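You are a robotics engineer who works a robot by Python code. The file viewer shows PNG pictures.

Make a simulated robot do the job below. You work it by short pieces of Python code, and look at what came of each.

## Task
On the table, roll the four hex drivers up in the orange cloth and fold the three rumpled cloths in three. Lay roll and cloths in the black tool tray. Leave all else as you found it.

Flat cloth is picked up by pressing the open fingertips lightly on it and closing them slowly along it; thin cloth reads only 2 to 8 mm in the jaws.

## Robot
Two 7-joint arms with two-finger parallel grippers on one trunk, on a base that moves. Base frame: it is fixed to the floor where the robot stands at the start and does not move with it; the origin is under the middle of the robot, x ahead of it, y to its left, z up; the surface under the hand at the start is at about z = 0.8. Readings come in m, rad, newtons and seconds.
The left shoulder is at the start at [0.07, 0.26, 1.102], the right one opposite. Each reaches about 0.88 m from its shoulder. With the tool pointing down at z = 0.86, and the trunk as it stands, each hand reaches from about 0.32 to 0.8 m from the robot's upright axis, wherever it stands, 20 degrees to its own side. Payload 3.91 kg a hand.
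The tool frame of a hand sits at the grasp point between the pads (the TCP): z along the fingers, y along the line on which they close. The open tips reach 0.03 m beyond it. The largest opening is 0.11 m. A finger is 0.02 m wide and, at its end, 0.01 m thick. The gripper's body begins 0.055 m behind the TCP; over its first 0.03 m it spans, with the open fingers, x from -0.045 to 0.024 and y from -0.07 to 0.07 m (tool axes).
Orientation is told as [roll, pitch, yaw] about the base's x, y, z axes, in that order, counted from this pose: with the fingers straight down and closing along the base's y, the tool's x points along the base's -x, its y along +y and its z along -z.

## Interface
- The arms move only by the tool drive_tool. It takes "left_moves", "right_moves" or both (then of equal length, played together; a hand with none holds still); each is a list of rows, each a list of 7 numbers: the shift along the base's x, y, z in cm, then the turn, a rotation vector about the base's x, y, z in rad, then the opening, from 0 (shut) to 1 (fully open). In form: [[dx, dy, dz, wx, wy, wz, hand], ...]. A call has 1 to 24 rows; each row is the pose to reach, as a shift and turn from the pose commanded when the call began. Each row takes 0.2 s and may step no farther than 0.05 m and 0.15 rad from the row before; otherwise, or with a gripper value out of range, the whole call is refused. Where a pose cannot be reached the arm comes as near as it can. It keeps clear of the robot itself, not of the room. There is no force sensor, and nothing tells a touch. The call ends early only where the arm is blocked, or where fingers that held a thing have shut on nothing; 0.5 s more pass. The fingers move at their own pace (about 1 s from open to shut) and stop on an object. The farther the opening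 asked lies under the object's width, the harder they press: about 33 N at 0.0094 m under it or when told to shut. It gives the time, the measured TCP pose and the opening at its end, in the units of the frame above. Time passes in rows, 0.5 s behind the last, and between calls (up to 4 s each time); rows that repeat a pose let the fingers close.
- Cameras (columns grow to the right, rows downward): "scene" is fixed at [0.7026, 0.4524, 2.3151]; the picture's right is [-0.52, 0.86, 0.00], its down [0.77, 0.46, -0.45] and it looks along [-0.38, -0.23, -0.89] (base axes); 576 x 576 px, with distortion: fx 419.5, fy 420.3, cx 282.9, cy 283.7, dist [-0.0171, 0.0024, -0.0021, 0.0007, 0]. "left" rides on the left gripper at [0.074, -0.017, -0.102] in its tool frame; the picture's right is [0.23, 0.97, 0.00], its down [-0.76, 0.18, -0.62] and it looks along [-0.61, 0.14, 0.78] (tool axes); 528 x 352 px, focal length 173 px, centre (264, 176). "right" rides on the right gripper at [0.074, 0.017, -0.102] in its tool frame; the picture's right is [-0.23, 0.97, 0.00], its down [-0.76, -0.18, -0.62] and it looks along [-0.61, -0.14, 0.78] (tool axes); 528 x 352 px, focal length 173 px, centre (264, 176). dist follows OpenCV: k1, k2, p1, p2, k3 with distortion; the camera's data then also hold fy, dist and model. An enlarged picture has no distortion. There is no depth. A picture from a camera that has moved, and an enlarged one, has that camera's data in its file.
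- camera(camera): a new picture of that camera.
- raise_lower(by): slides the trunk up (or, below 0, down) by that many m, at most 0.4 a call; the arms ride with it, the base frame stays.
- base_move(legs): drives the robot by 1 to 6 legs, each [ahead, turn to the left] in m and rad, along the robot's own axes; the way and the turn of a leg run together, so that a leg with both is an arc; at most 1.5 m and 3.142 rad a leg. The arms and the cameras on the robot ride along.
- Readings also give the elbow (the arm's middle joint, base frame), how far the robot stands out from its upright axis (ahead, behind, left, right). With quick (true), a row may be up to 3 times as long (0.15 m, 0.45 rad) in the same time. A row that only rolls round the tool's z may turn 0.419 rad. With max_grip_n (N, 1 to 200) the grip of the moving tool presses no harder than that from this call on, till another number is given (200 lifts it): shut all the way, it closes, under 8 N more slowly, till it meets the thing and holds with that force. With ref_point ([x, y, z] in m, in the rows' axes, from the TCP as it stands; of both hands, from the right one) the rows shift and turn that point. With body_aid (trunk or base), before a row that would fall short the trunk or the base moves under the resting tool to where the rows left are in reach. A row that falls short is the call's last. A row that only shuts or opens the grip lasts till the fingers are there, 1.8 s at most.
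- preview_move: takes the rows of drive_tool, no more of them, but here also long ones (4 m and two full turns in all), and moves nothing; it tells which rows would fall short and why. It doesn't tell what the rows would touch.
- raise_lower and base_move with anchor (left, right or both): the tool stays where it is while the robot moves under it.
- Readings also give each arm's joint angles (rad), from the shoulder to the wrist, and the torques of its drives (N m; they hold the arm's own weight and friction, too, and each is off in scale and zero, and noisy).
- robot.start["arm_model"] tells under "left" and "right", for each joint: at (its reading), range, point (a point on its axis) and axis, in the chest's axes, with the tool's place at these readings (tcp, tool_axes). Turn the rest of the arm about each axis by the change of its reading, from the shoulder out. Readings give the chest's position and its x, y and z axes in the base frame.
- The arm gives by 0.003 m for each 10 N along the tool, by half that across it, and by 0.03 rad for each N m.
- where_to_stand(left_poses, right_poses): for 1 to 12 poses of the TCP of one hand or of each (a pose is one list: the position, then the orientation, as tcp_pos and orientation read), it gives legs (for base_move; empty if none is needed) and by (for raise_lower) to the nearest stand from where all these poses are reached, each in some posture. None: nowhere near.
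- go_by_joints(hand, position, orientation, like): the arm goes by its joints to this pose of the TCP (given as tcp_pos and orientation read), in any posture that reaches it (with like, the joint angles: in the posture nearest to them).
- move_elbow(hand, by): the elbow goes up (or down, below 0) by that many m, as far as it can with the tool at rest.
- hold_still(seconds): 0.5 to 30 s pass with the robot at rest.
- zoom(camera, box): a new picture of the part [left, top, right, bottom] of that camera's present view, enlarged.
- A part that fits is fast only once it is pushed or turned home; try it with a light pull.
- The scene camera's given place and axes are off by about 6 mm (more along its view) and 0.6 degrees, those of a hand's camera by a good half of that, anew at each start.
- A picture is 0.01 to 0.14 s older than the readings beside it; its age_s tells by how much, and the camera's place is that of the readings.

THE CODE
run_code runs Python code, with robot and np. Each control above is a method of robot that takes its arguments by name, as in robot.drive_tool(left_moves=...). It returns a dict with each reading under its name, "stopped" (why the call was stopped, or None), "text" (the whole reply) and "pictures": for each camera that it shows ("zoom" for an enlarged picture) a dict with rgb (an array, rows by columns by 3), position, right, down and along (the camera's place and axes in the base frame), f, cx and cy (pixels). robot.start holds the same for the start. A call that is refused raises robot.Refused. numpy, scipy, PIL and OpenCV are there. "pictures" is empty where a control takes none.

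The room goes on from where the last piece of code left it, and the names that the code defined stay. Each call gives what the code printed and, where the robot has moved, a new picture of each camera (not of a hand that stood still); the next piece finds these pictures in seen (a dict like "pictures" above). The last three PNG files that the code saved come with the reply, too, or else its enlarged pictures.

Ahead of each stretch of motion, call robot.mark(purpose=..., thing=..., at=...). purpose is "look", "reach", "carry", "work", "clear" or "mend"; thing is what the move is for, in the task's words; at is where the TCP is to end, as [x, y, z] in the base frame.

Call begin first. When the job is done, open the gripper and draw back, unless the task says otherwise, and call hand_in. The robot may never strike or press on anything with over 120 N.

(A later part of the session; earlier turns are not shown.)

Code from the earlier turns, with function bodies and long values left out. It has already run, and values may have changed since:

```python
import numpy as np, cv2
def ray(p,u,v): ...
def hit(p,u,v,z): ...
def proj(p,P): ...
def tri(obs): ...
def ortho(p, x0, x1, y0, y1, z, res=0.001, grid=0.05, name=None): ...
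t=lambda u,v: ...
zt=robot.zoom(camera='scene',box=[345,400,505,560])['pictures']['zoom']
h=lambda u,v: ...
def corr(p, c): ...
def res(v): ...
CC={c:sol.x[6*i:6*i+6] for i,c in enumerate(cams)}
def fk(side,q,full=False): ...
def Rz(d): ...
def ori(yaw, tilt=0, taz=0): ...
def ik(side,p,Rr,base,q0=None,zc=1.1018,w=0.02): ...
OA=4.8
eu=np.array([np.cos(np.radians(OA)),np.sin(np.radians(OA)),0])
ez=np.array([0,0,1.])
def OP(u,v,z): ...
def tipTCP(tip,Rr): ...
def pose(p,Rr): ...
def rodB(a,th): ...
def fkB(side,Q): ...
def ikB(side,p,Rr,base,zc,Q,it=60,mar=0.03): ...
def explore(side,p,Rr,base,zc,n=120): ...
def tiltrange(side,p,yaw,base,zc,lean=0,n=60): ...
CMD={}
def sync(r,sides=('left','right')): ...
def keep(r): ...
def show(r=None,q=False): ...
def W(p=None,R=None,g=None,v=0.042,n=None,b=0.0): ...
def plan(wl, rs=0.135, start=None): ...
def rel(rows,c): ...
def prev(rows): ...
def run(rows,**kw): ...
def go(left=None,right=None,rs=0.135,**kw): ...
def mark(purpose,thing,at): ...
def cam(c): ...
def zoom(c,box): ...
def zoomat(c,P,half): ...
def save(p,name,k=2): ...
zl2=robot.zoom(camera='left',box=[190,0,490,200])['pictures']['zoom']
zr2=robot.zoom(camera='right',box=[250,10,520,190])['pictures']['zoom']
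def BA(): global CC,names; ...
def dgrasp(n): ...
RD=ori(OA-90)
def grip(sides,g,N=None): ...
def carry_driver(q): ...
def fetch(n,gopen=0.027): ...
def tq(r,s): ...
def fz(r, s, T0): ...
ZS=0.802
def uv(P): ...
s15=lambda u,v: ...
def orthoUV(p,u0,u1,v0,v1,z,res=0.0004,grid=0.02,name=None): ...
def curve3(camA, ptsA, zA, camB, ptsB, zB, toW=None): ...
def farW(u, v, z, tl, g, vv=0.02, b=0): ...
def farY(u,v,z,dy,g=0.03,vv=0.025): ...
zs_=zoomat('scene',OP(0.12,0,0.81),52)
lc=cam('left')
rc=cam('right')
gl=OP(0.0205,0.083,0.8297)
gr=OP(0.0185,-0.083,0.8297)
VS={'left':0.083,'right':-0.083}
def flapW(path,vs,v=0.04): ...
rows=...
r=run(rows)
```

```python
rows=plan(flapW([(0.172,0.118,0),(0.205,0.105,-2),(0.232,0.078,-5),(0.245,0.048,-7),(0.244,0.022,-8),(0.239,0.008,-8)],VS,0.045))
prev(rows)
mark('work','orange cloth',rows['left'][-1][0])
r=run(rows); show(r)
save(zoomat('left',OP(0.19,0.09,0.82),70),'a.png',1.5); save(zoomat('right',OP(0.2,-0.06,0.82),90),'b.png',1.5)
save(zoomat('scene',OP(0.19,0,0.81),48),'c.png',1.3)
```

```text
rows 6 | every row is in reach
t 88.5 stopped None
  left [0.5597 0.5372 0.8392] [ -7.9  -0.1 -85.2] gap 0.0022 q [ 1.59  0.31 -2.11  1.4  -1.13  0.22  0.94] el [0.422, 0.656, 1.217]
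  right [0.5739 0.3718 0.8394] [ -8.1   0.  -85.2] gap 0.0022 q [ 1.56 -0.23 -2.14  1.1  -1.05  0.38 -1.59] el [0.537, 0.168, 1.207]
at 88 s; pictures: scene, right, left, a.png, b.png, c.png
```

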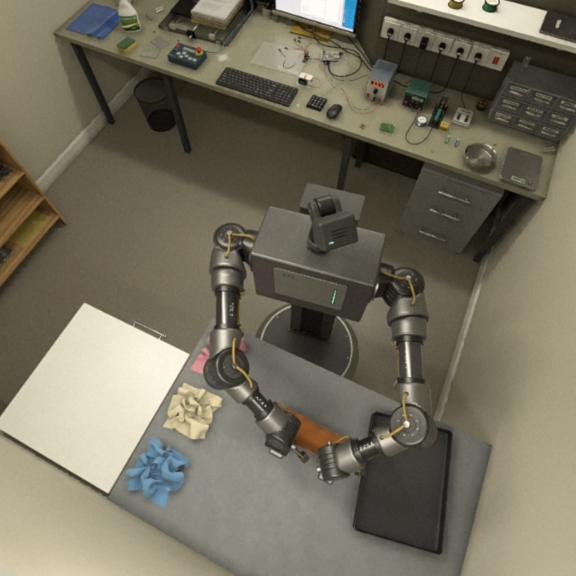

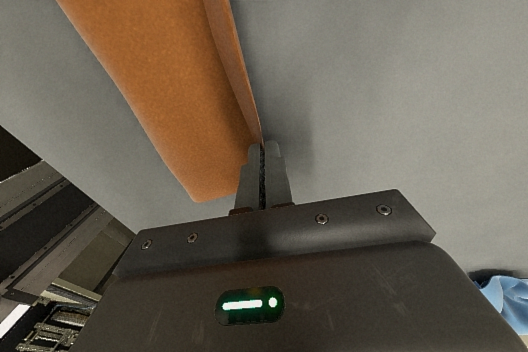

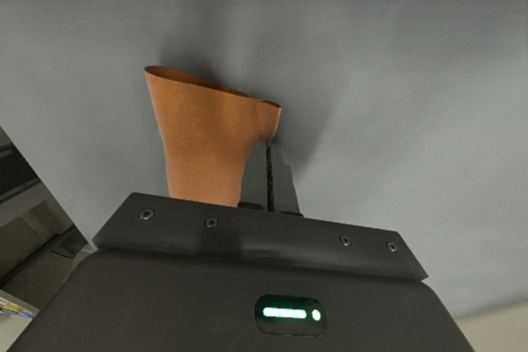

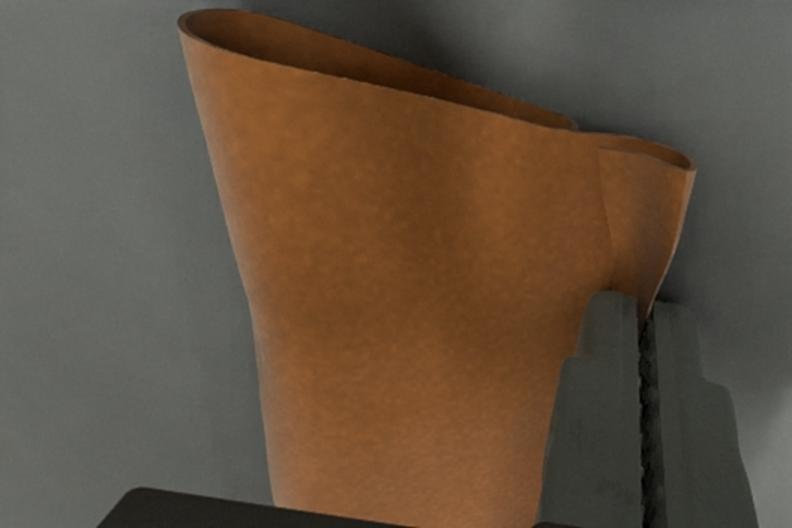

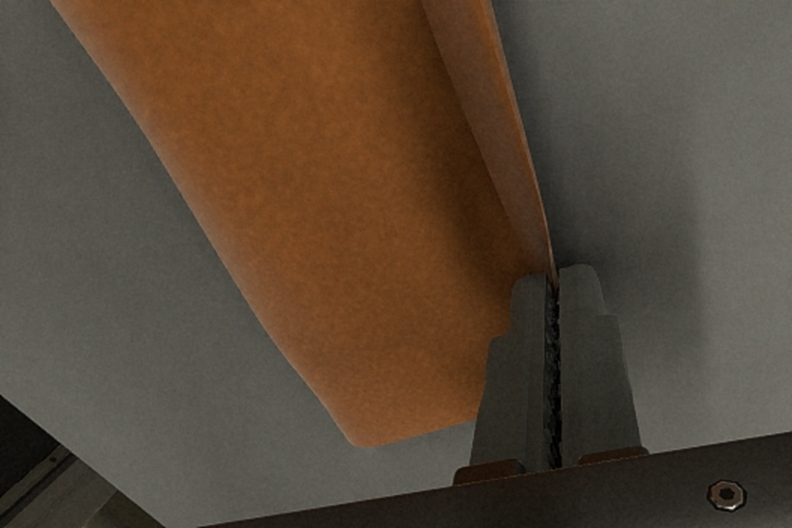

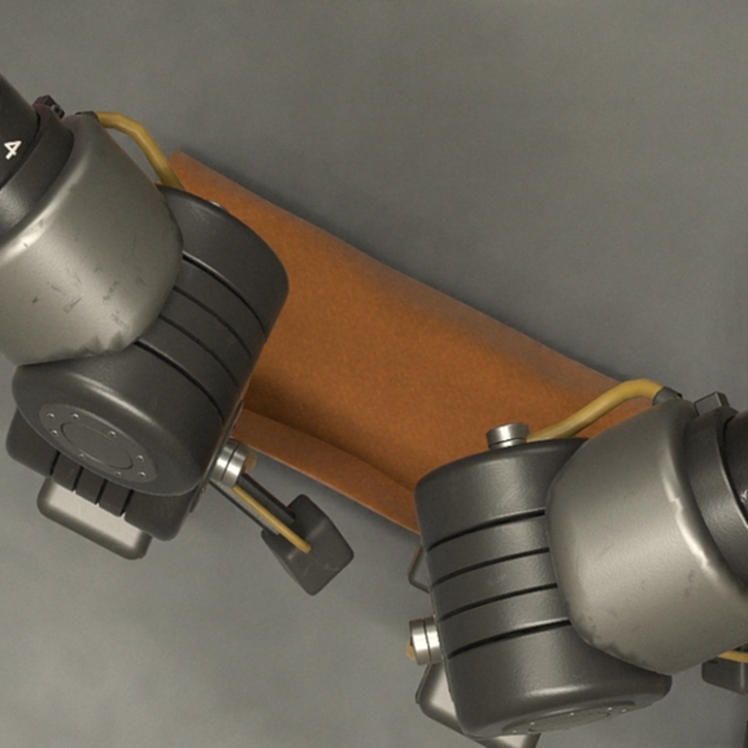

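```python
orthoUV(zoomat('scene',OP(0.18,0,0.81),52),0.1,0.28,-0.15,0.15,0.812,0.0003,name='a.png')
orthoUV(cam('left'),0.1,0.28,-0.02,0.15,0.812,0.0003,name='b.png'); orthoUV(cam('right'),0.1,0.28,-0.15,0.06,0.812,0.0003,name='c.png');
```

```text
at 88 s; pictures: a.png, b.png, c.png
```

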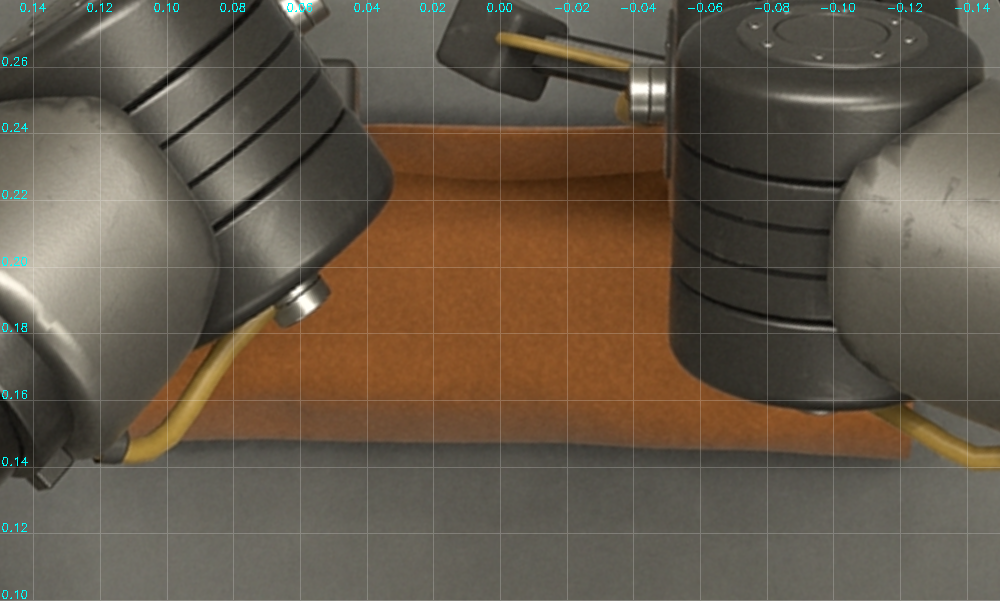

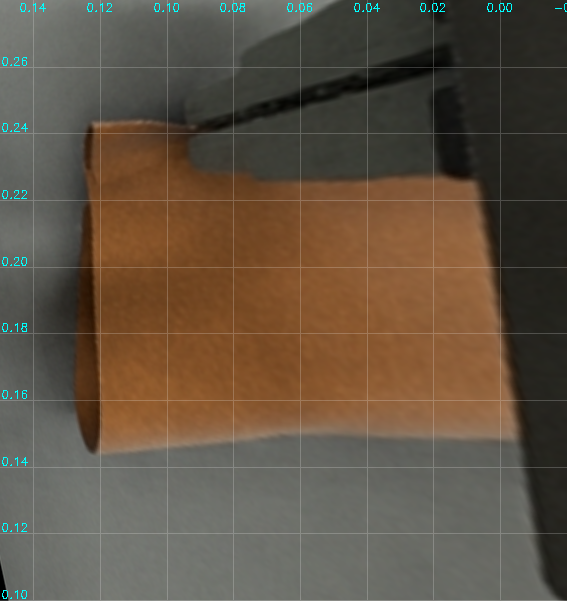

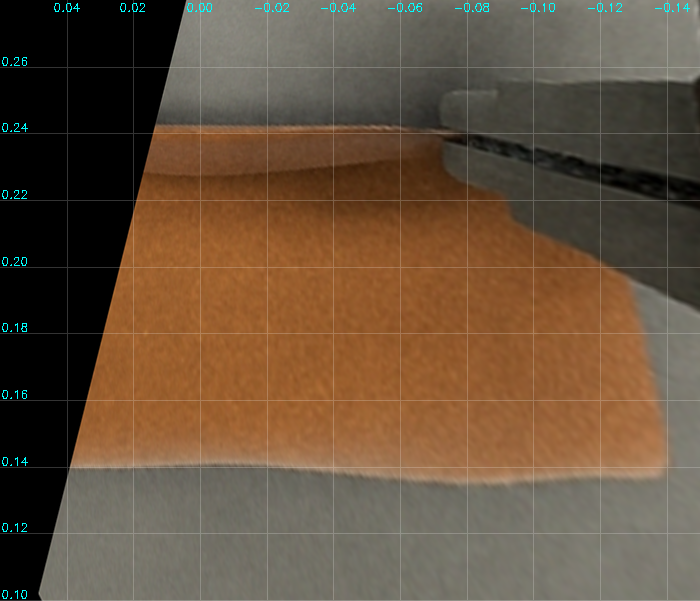

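```python
mark('clear','orange cloth',CMD['left'][0])
r=grip(['left','right'],0.024)
save(zoomat('left',OP(0.23,0.09,0.82),60),'a.png',1.5); save(zoomat('right',OP(0.23,-0.06,0.82),80),'b.png',1.5)
```

```text
gap [0.0242, 0.0242]
at 89 s; pictures: scene, right, left, a.png, b.png
```

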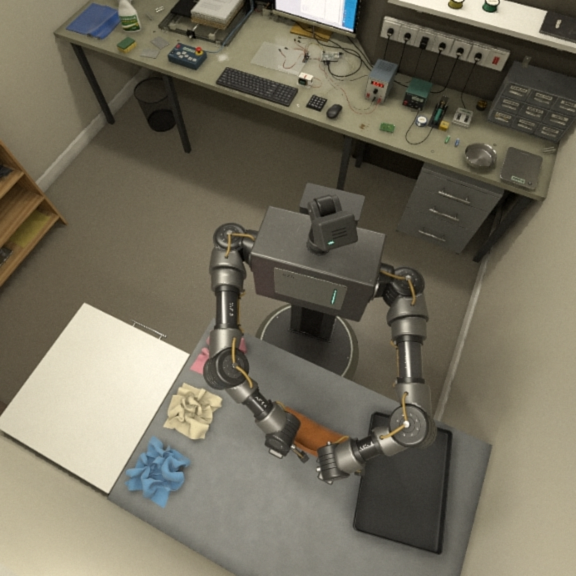

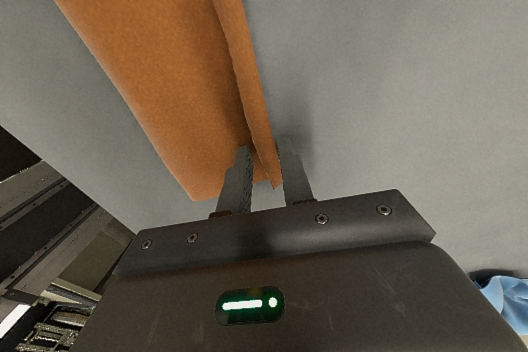

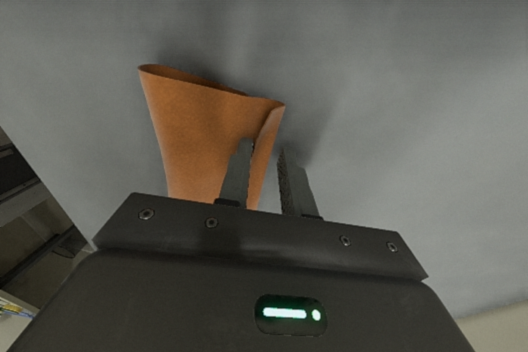

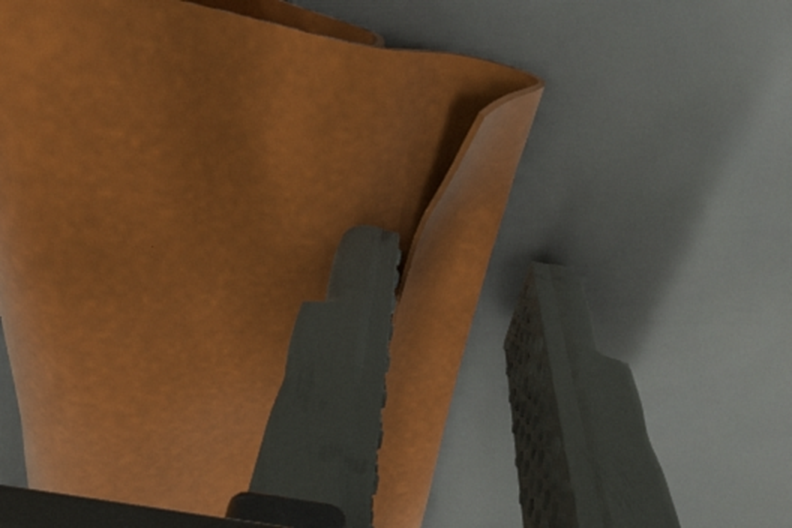

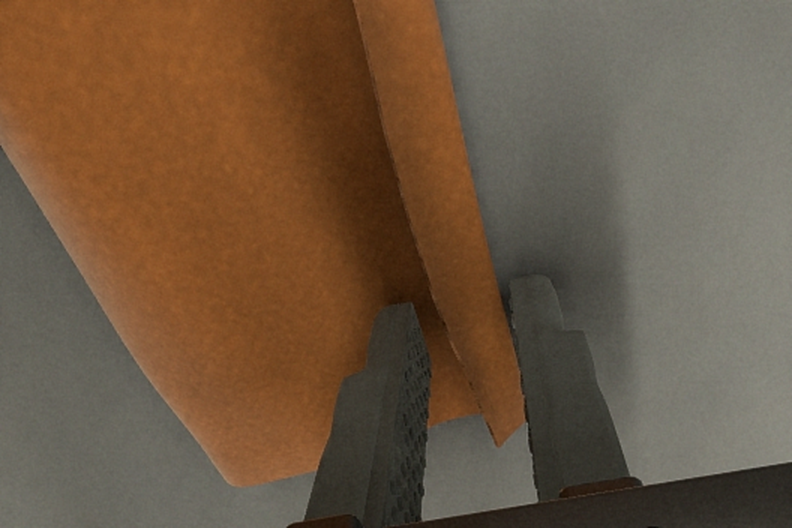

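```python
rows=plan(flapW([(0.254,0.007,-4),(0.27,0.007,0),(0.28,0.012,0),(0.272,0.04,0)],VS,0.03))
prev(rows)
mark('clear','orange cloth',rows['left'][-1][0])
r=run(rows); show(r)
save(zoomat('left',OP(0.22,0.09,0.82),70),'a.png',1.5); save(zoomat('right',OP(0.22,-0.06,0.82),80),'b.png',1.5)
# tray: inner floor corners from earlier close pictures
zc_=corr(zl2,CC['left']); ztc=corr(zt,CC['scene']); zrc=corr(zr2,CC['right'])
print('floor',hit(zc_,*t(243,770),0.803),hit(zc_,*t(1008,886),0.803),hit(zc_,*t(1478,212),0.803),hit(zrc,*t(1298,860),0.803))
for a in ((243,825),(1030,936)): print('rim',hit(zc_,*t(*a),0.835))
ortho(ztc,0.22,0.75,0.55,1.0,0.835,res=0.0005,name='c.png');
```

```text
rows 4 | every row is in reach
t 91.3 stopped None
  left [0.5882 0.5382 0.8716] [ -0.1  -0.3 -85.3] gap 0.0242 q [ 1.64  0.35 -2.07  1.46 -1.11  0.12  0.96] el [0.416, 0.666, 1.238]
  right [0.6023 0.3734 0.8715] [ -0.1  -0.2 -85.2] gap 0.0242 q [ 1.62 -0.2  -2.08  1.14 -1.11  0.26 -1.59] el [0.541, 0.162, 1.229]
floor [0.345 0.596 0.803] [0.6961 0.6968 0.803 ] [0.6191 0.9414 0.803 ] [0.6224 0.9485 0.803 ]
rim [0.3515 0.5901 0.835 ]
rim [0.694  0.6904 0.835 ]
at 91 s; pictures: scene, right, left, a.png, b.png, c.png
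```

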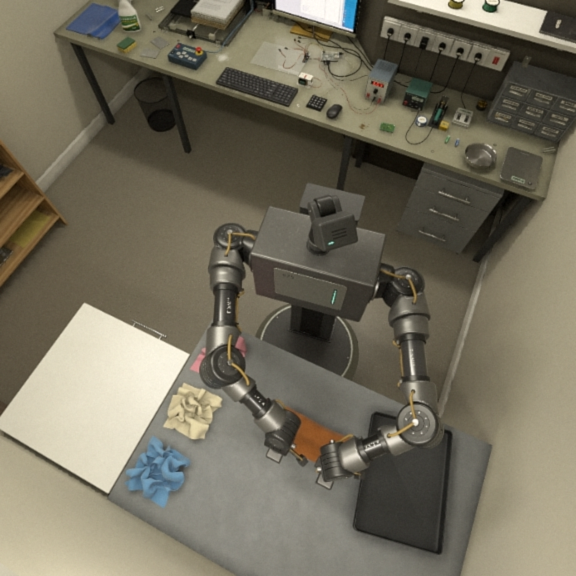

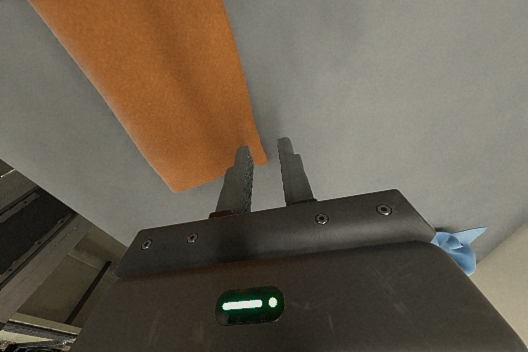

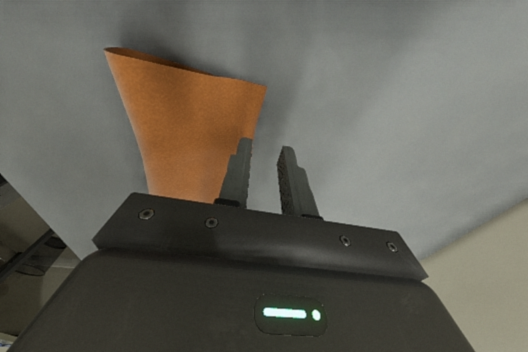

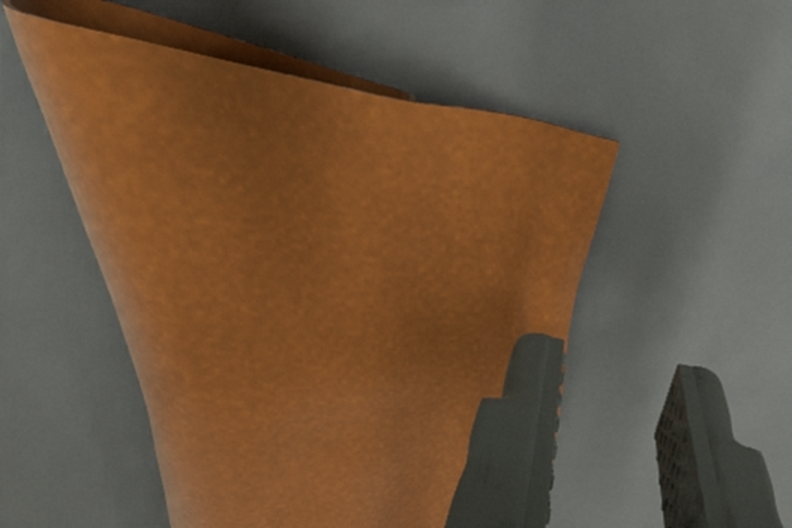

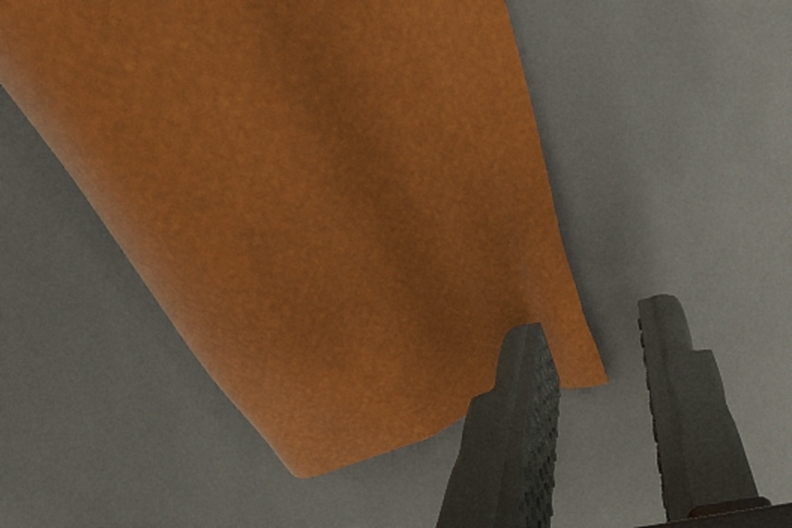

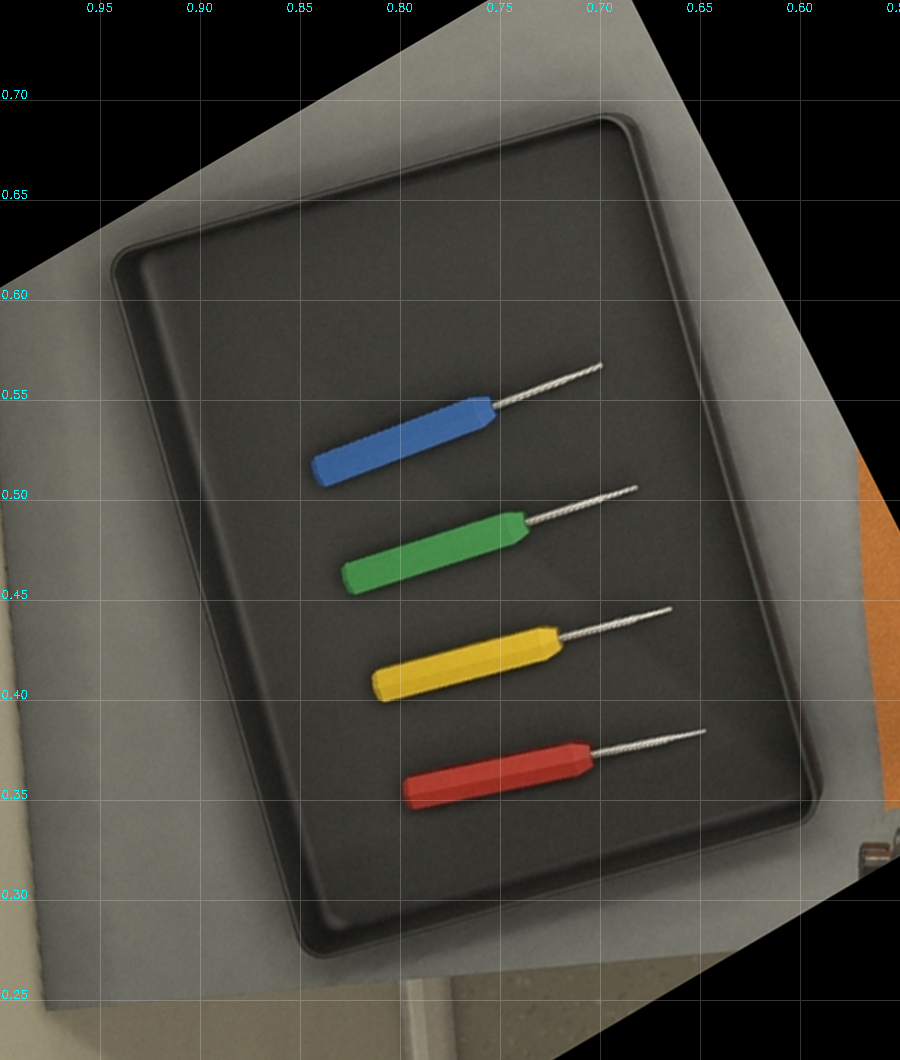

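```python
pl=OP(0.185,0.018,0.895)
rows=plan({'left':[W(OP(0.25,0.075,0.895),g=0.05),W(pl,g=0.095)],'right':[W(OP(0.24,-0.13,0.905),ori(-70),0.04),W([0.42,0.15,0.97],ori(5),0.05)]})
prev(rows)
mark('reach','roll',pl)
r=run(rows); show(r)
orthoUV(zoomat('scene',OP(0.18,0,0.81),52),0.1,0.3,-0.15,0.15,0.812,0.0003,name='a.png')
orthoUV(cam('left'),0.1,0.3,-0.13,0.15,0.812,0.0003,name='b.png'); save(zoomat('right',OP(0.19,-0.08,0.81),45),'c.png',1.5)
```

```text
rows 12 | every row is in reach
t 95.9 stopped None
  left [0.507  0.4675 0.8946] [  0.2  -0.2 -85.1] gap 0.0954 q [ 1.68  0.35 -1.99  1.88 -1.17 -0.02  1.35] el [0.416, 0.664, 1.252]
  right [0.4206 0.1502 0.9699] [-0.2 -0.1  4.8] gap 0.0502 q [ 2.27 -0.06 -2.5   2.51 -0.45 -0.14 -2.43] el [0.497, 0.087, 1.449]
at 96 s; pictures: scene, right, left, a.png, b.png, c.png
```

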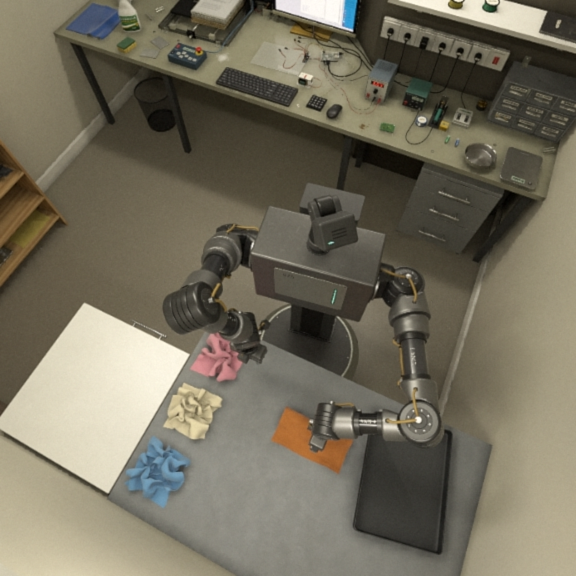

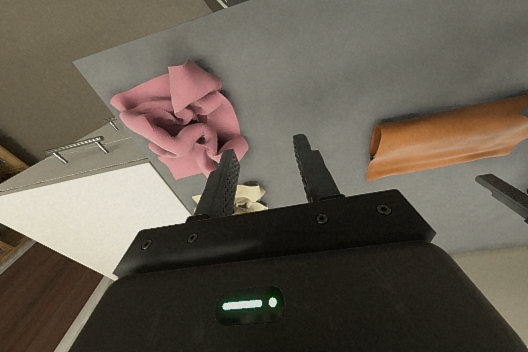

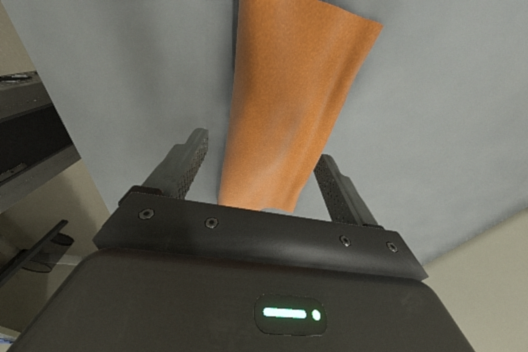

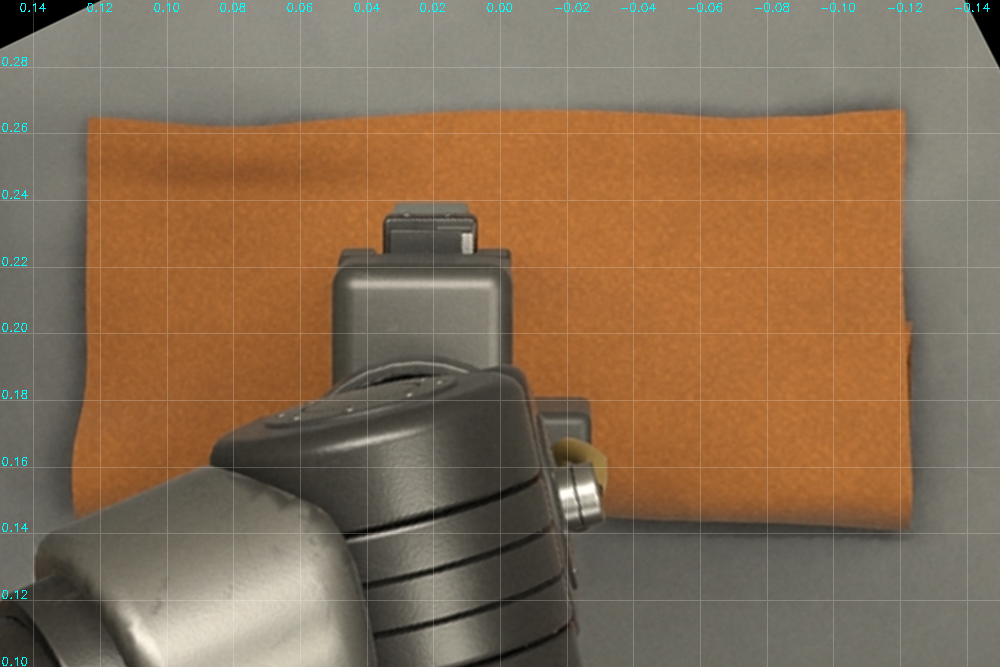

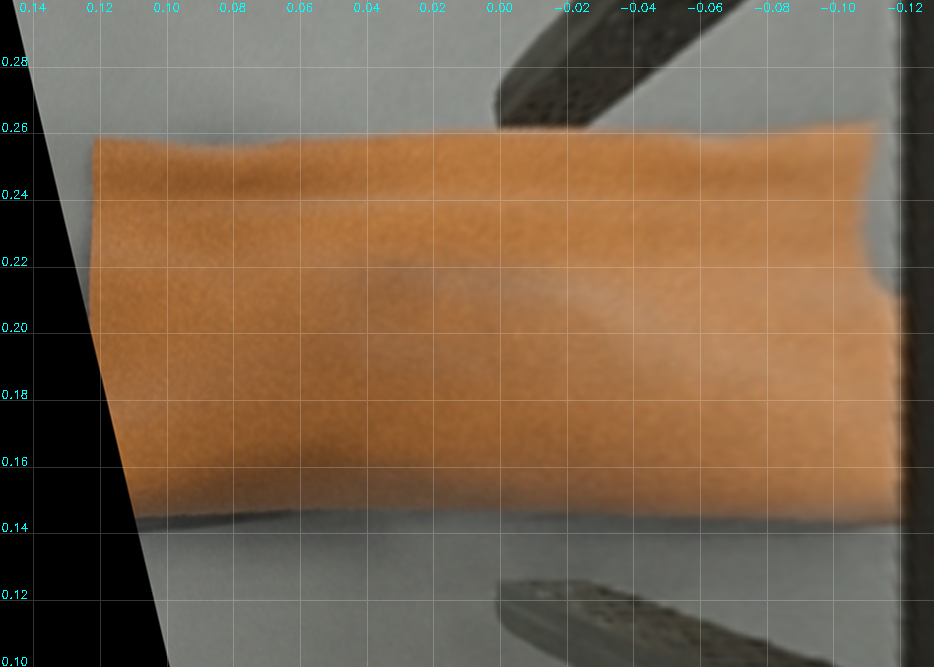

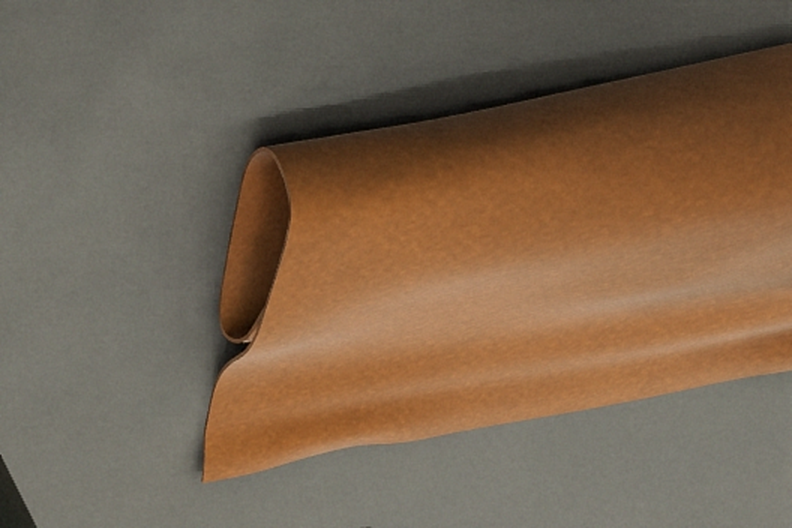

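```python
pg=OP(0.181,0.016,0.8365)
mark('reach','roll',pg)
go(left=[W(pg+[0,0,0.03]),W(pg+[0,0,0.008]),W(pg)])
r=grip(['left'],0.0,9); show(r)
orthoUV(zoomat('scene',OP(0.18,0,0.81),52),0.1,0.3,-0.15,0.15,0.812,0.0003,name='a.png')
save(zoomat('left',OP(0.18,0.05,0.82),100),'b.png',1.5); save(zoomat('right',OP(0.19,-0.04,0.81),55),'c.png',1.5)
```

```text
gap [0.0516]
t 100.6 stopped None
  left [0.5033 0.4646 0.8365] [  0.   -0.2 -85. ] gap 0.0516 q [ 1.57  0.32 -2.05  1.8  -1.1  -0.11  1.3 ] el [0.421, 0.656, 1.21]
  right [0.4206 0.1501 0.9699] [-0.2 -0.1  4.8] gap 0.0502 q [ 2.27 -0.06 -2.5   2.51 -0.45 -0.14 -2.43] el [0.497, 0.087, 1.449]
at 101 s; pictures: scene, left, a.png, b.png, c.png
```

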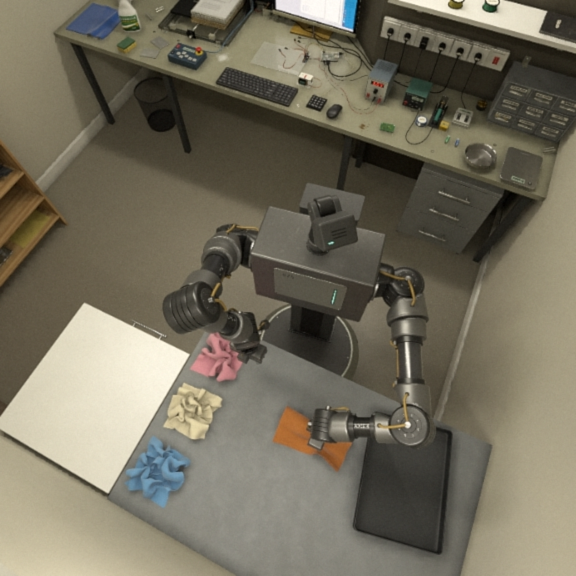

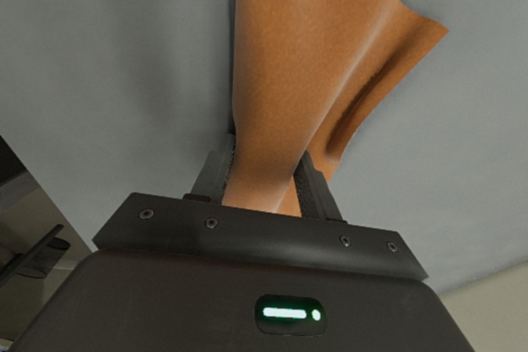

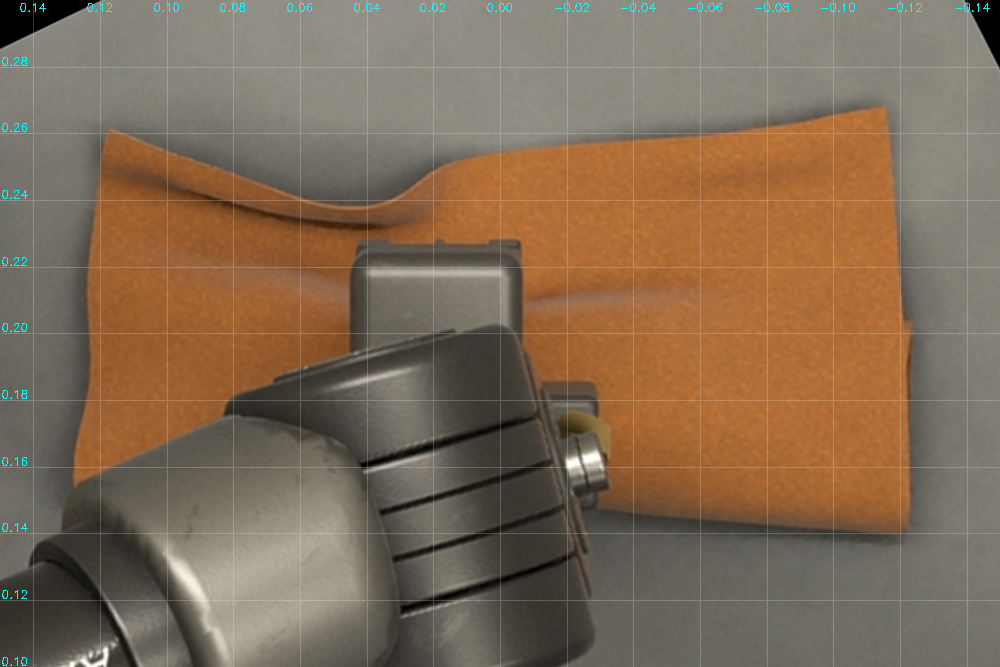

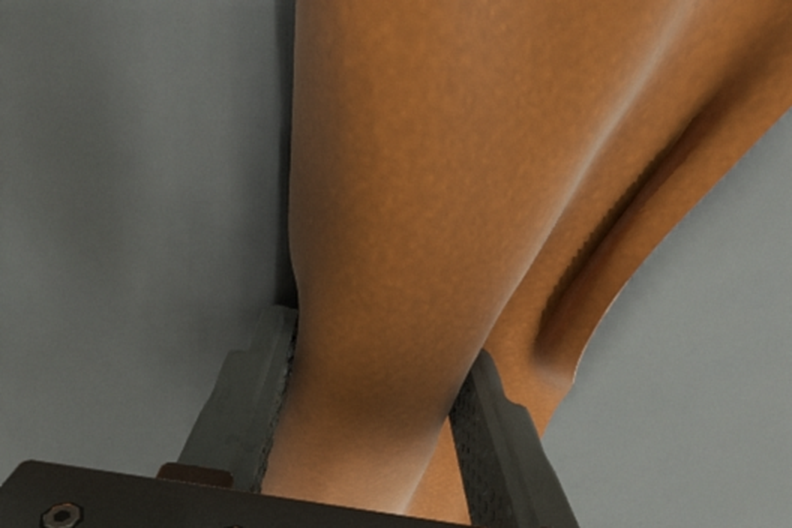

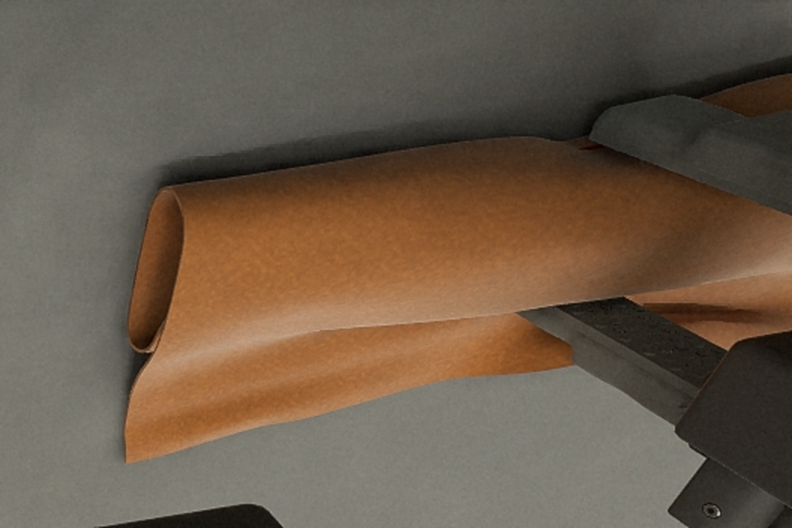

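```python
TA=16.0; ta=np.array([np.cos(np.radians(TA)),np.sin(np.radians(TA)),0]); tb=np.array([-ta[1],ta[0],0]); TC=np.array([0.484,0.771,0])
def TP(a,b,z): return TC+a*ta+b*tb+z*ez
mark('carry','roll',TP(0.13,0.016,0.84))
r=go(left=[W(pg+[0,0,0.012]),W(pg+[0,0,0.09],v=0.027)]); show(r)
save(zoomat('scene',OP(0.18,0,0.89),52),'a.png',1.3)
save(zoomat('left',OP(0.18,0.05,0.9),130),'b.png',1.5); save(zoomat('right',OP(0.19,-0.04,0.89),55),'c.png',1.5)
```

```text
time_s: 102.2
left_tcp_pos: [0.5033, 0.4644, 0.9251]
left_orientation: [-0.004, -0.002, -1.484]
left_finger_gap: 0.0347
left_joint angles: [1.747, 0.347, -1.969, 1.93, -1.197, 0.044, 1.4]
left_joint torques: [20.2, -0.62, 7.25, -0.44, -0.06, -0.15, -0.05]
left_elbow: [0.413, 0.665, 1.276]
right_tcp_pos: [0.4207, 0.1501, 0.9699]
right_orientation: [-0.003, -0.002, 0.084]
right_finger_gap: 0.0502
right_joint angles: [2.276, -0.059, -2.499, 2.513, -0.447, -0.133, -2.433]
right_joint torques: [13.7, 2.98, 2.44, 0.95, 0.08, 0.16, 0.1]
right_elbow: [0.496, 0.086, 1.449]
left joints allow a turn about the tool's z of: [4.538, -1.571]
trunk travel left (down, up): [-0.734, 0.206]
robot x, y, heading: [0.082, 0.209, 0.241]
stands out: [0.53, 0.28, 0.43, 0.32]
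chest position: [0.081, 0.209, 1.2237]
chest axes: [[0.9706, 0.2408, -0.0002], [-0.2408, 0.9706, -0.0001], [0.0002, 0.0001, 1.0]]
stopped in row 4 (left hand): the held thing left the tool; the commanded pose is now the measured one
Traceback (most recent call last):
  File "code45", line 5, in <module>
    r=go(left=[W(pg+[0,0,0.012]),W(pg+[0,0,0.09],v=0.027)]); show(r)
  File "code10", line 65, in go
    return run(plan({s:w for s,w in (('left',left),('right',right)) if w},rs),**kw)
  File "code10", line 62, in run
    print(r['text']); sync(r,list(rows)); raise RuntimeError('move fell short')
                                          ^^^^^^^^^^^^^^^^^^^^^^^^^^^^^^^^^^^^^
RuntimeError: move fell short
at 102 s; pictures: scene, left
```

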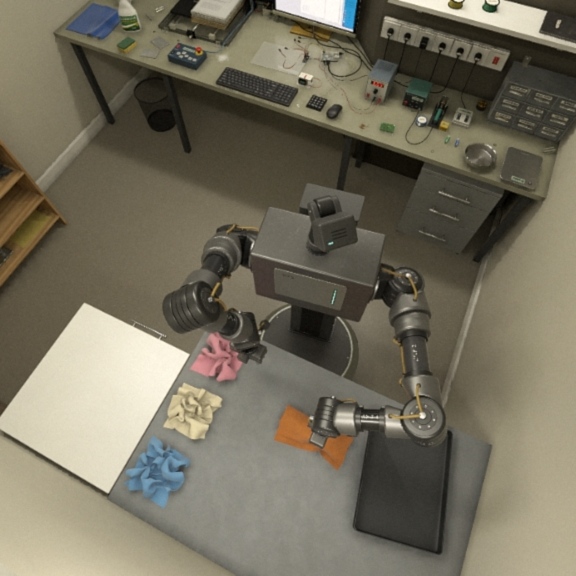

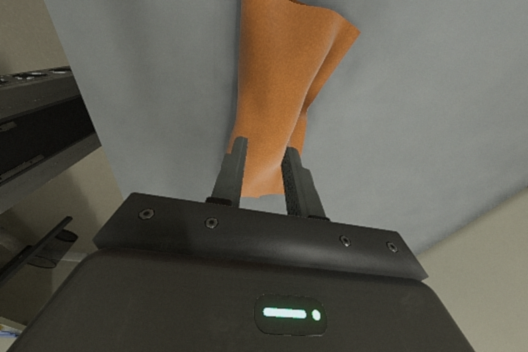

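```python
CMD['left'][2]=0.0347
orthoUV(zoomat('scene',OP(0.18,0,0.81),52),0.1,0.3,-0.15,0.15,0.812,0.0003,name='a.png')
save(zoomat('left',OP(0.18,0.04,0.82),100),'b.png',1.5); save(zoomat('right',OP(0.19,-0.04,0.81),55),'c.png',1.5)
```

```text
at 104 s; pictures: a.png, b.png, c.png
```

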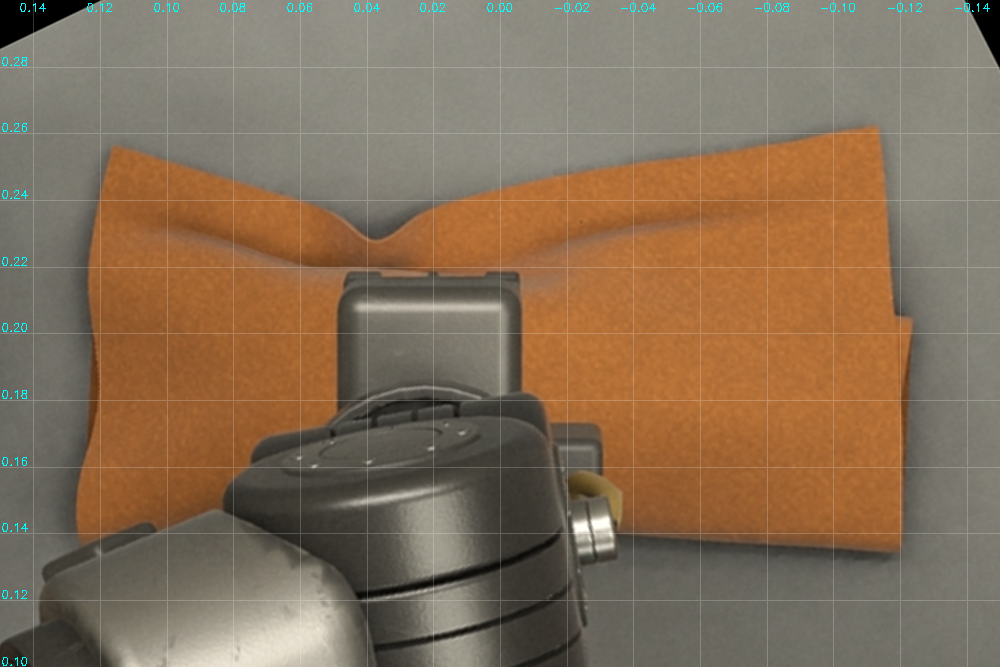

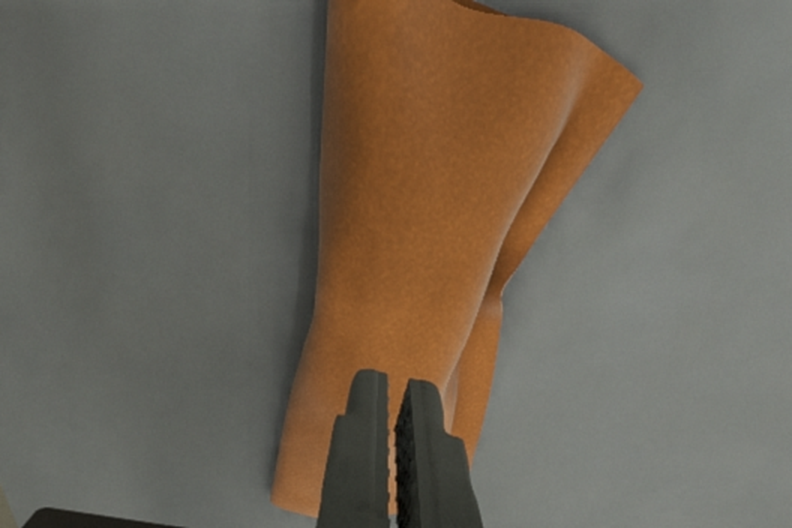

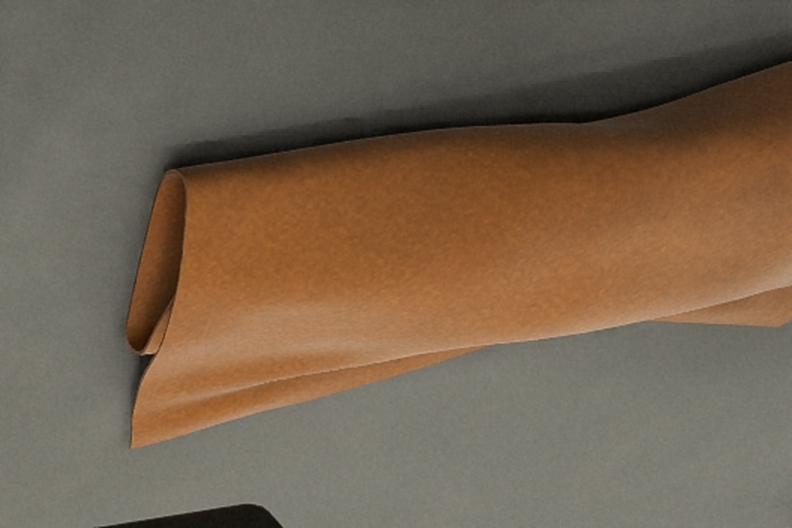

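```python
CMD['left'][2]=0.0
a=farW(0.2215,0.008,0.045,-1.5,0.092,0.03); b=farW(0.2215,0.008,0.008,-1.5,0.092,0.02); c=farW(0.2215,0.008,-0.0015,-1.5,0.092)
a['n']=4
mark('mend','roll',c['p'])
r=go(left=[a,b,c]); show(r)
save(zoomat('left',OP(0.18,0.03,0.82),100),'b.png',1.5); save(zoomat('right',OP(0.19,-0.04,0.81),55),'c.png',1.5)
```

```text
t 105.8 stopped None
  left [0.4985 0.4556 0.8328] [ -1.1   0.1 -85. ] gap 0.0923 q [ 1.55  0.3  -2.03  1.8  -1.13 -0.1   1.32] el [0.424, 0.649, 1.204]
  right [0.4204 0.15   0.9701] [-0.2 -0.2  4.8] gap 0.0502 q [ 2.28 -0.06 -2.5   2.51 -0.45 -0.13 -2.43] el [0.496, 0.086, 1.449]
at 106 s; pictures: scene, left, b.png, c.png
```

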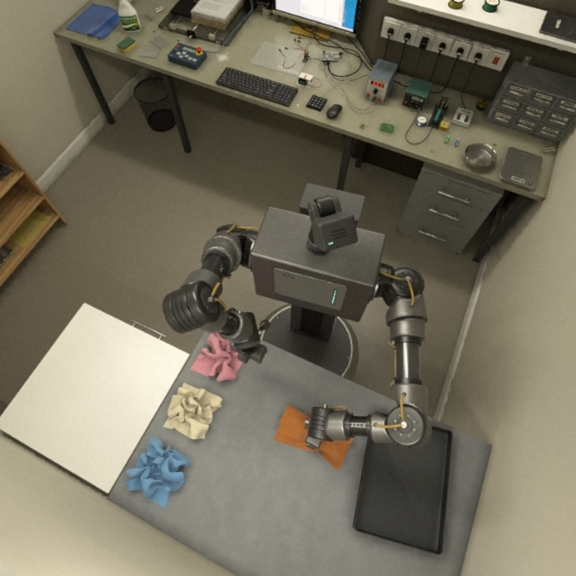

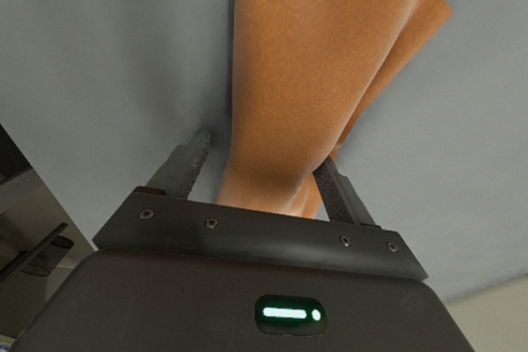

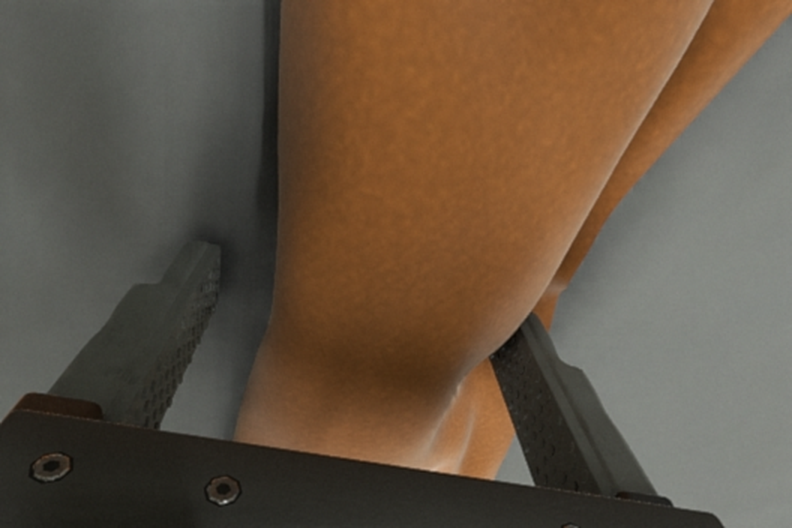

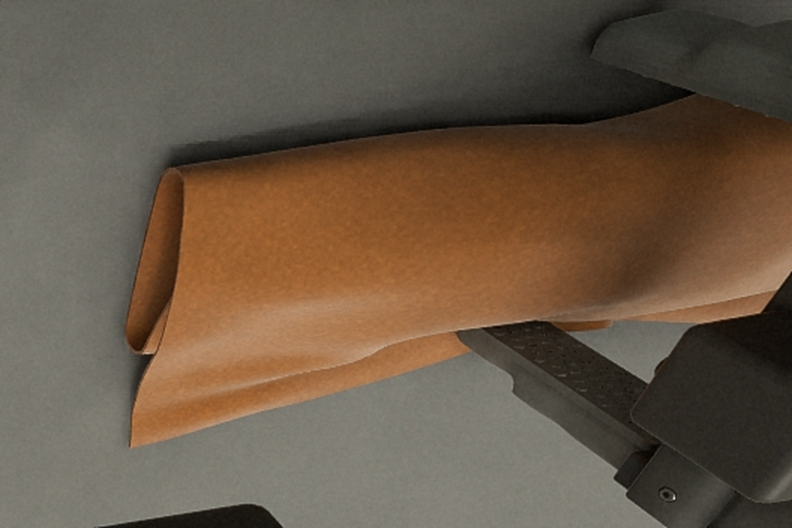

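```python
w=farW(0.2205,0.008,-0.001,-1.5,0.046); w['n']=5
mark('mend','roll',w['p'])
r=go(left=[w],max_grip_n=15); show(r)
save(zoomat('left',OP(0.19,0.03,0.82),110),'b.png',1.5); save(zoomat('right',OP(0.19,-0.04,0.81),55),'c.png',1.5)
orthoUV(zoomat('scene',OP(0.18,0,0.81),52),0.1,0.3,-0.15,0.15,0.812,0.0003,name='a.png');
```

```text
t 107.3 stopped None
  left [0.5199 0.4573 0.8325] [ -1.3   0.1 -85. ] gap 0.065 q [ 1.57  0.27 -2.05  1.71 -1.1  -0.05  1.26] el [0.429, 0.641, 1.208]
  right [0.4203 0.1499 0.97  ] [-0.2 -0.2  4.8] gap 0.0502 q [ 2.27 -0.06 -2.5   2.51 -0.45 -0.13 -2.43] el [0.496, 0.086, 1.449]
at 108 s; pictures: scene, left, b.png, c.png, a.png
```

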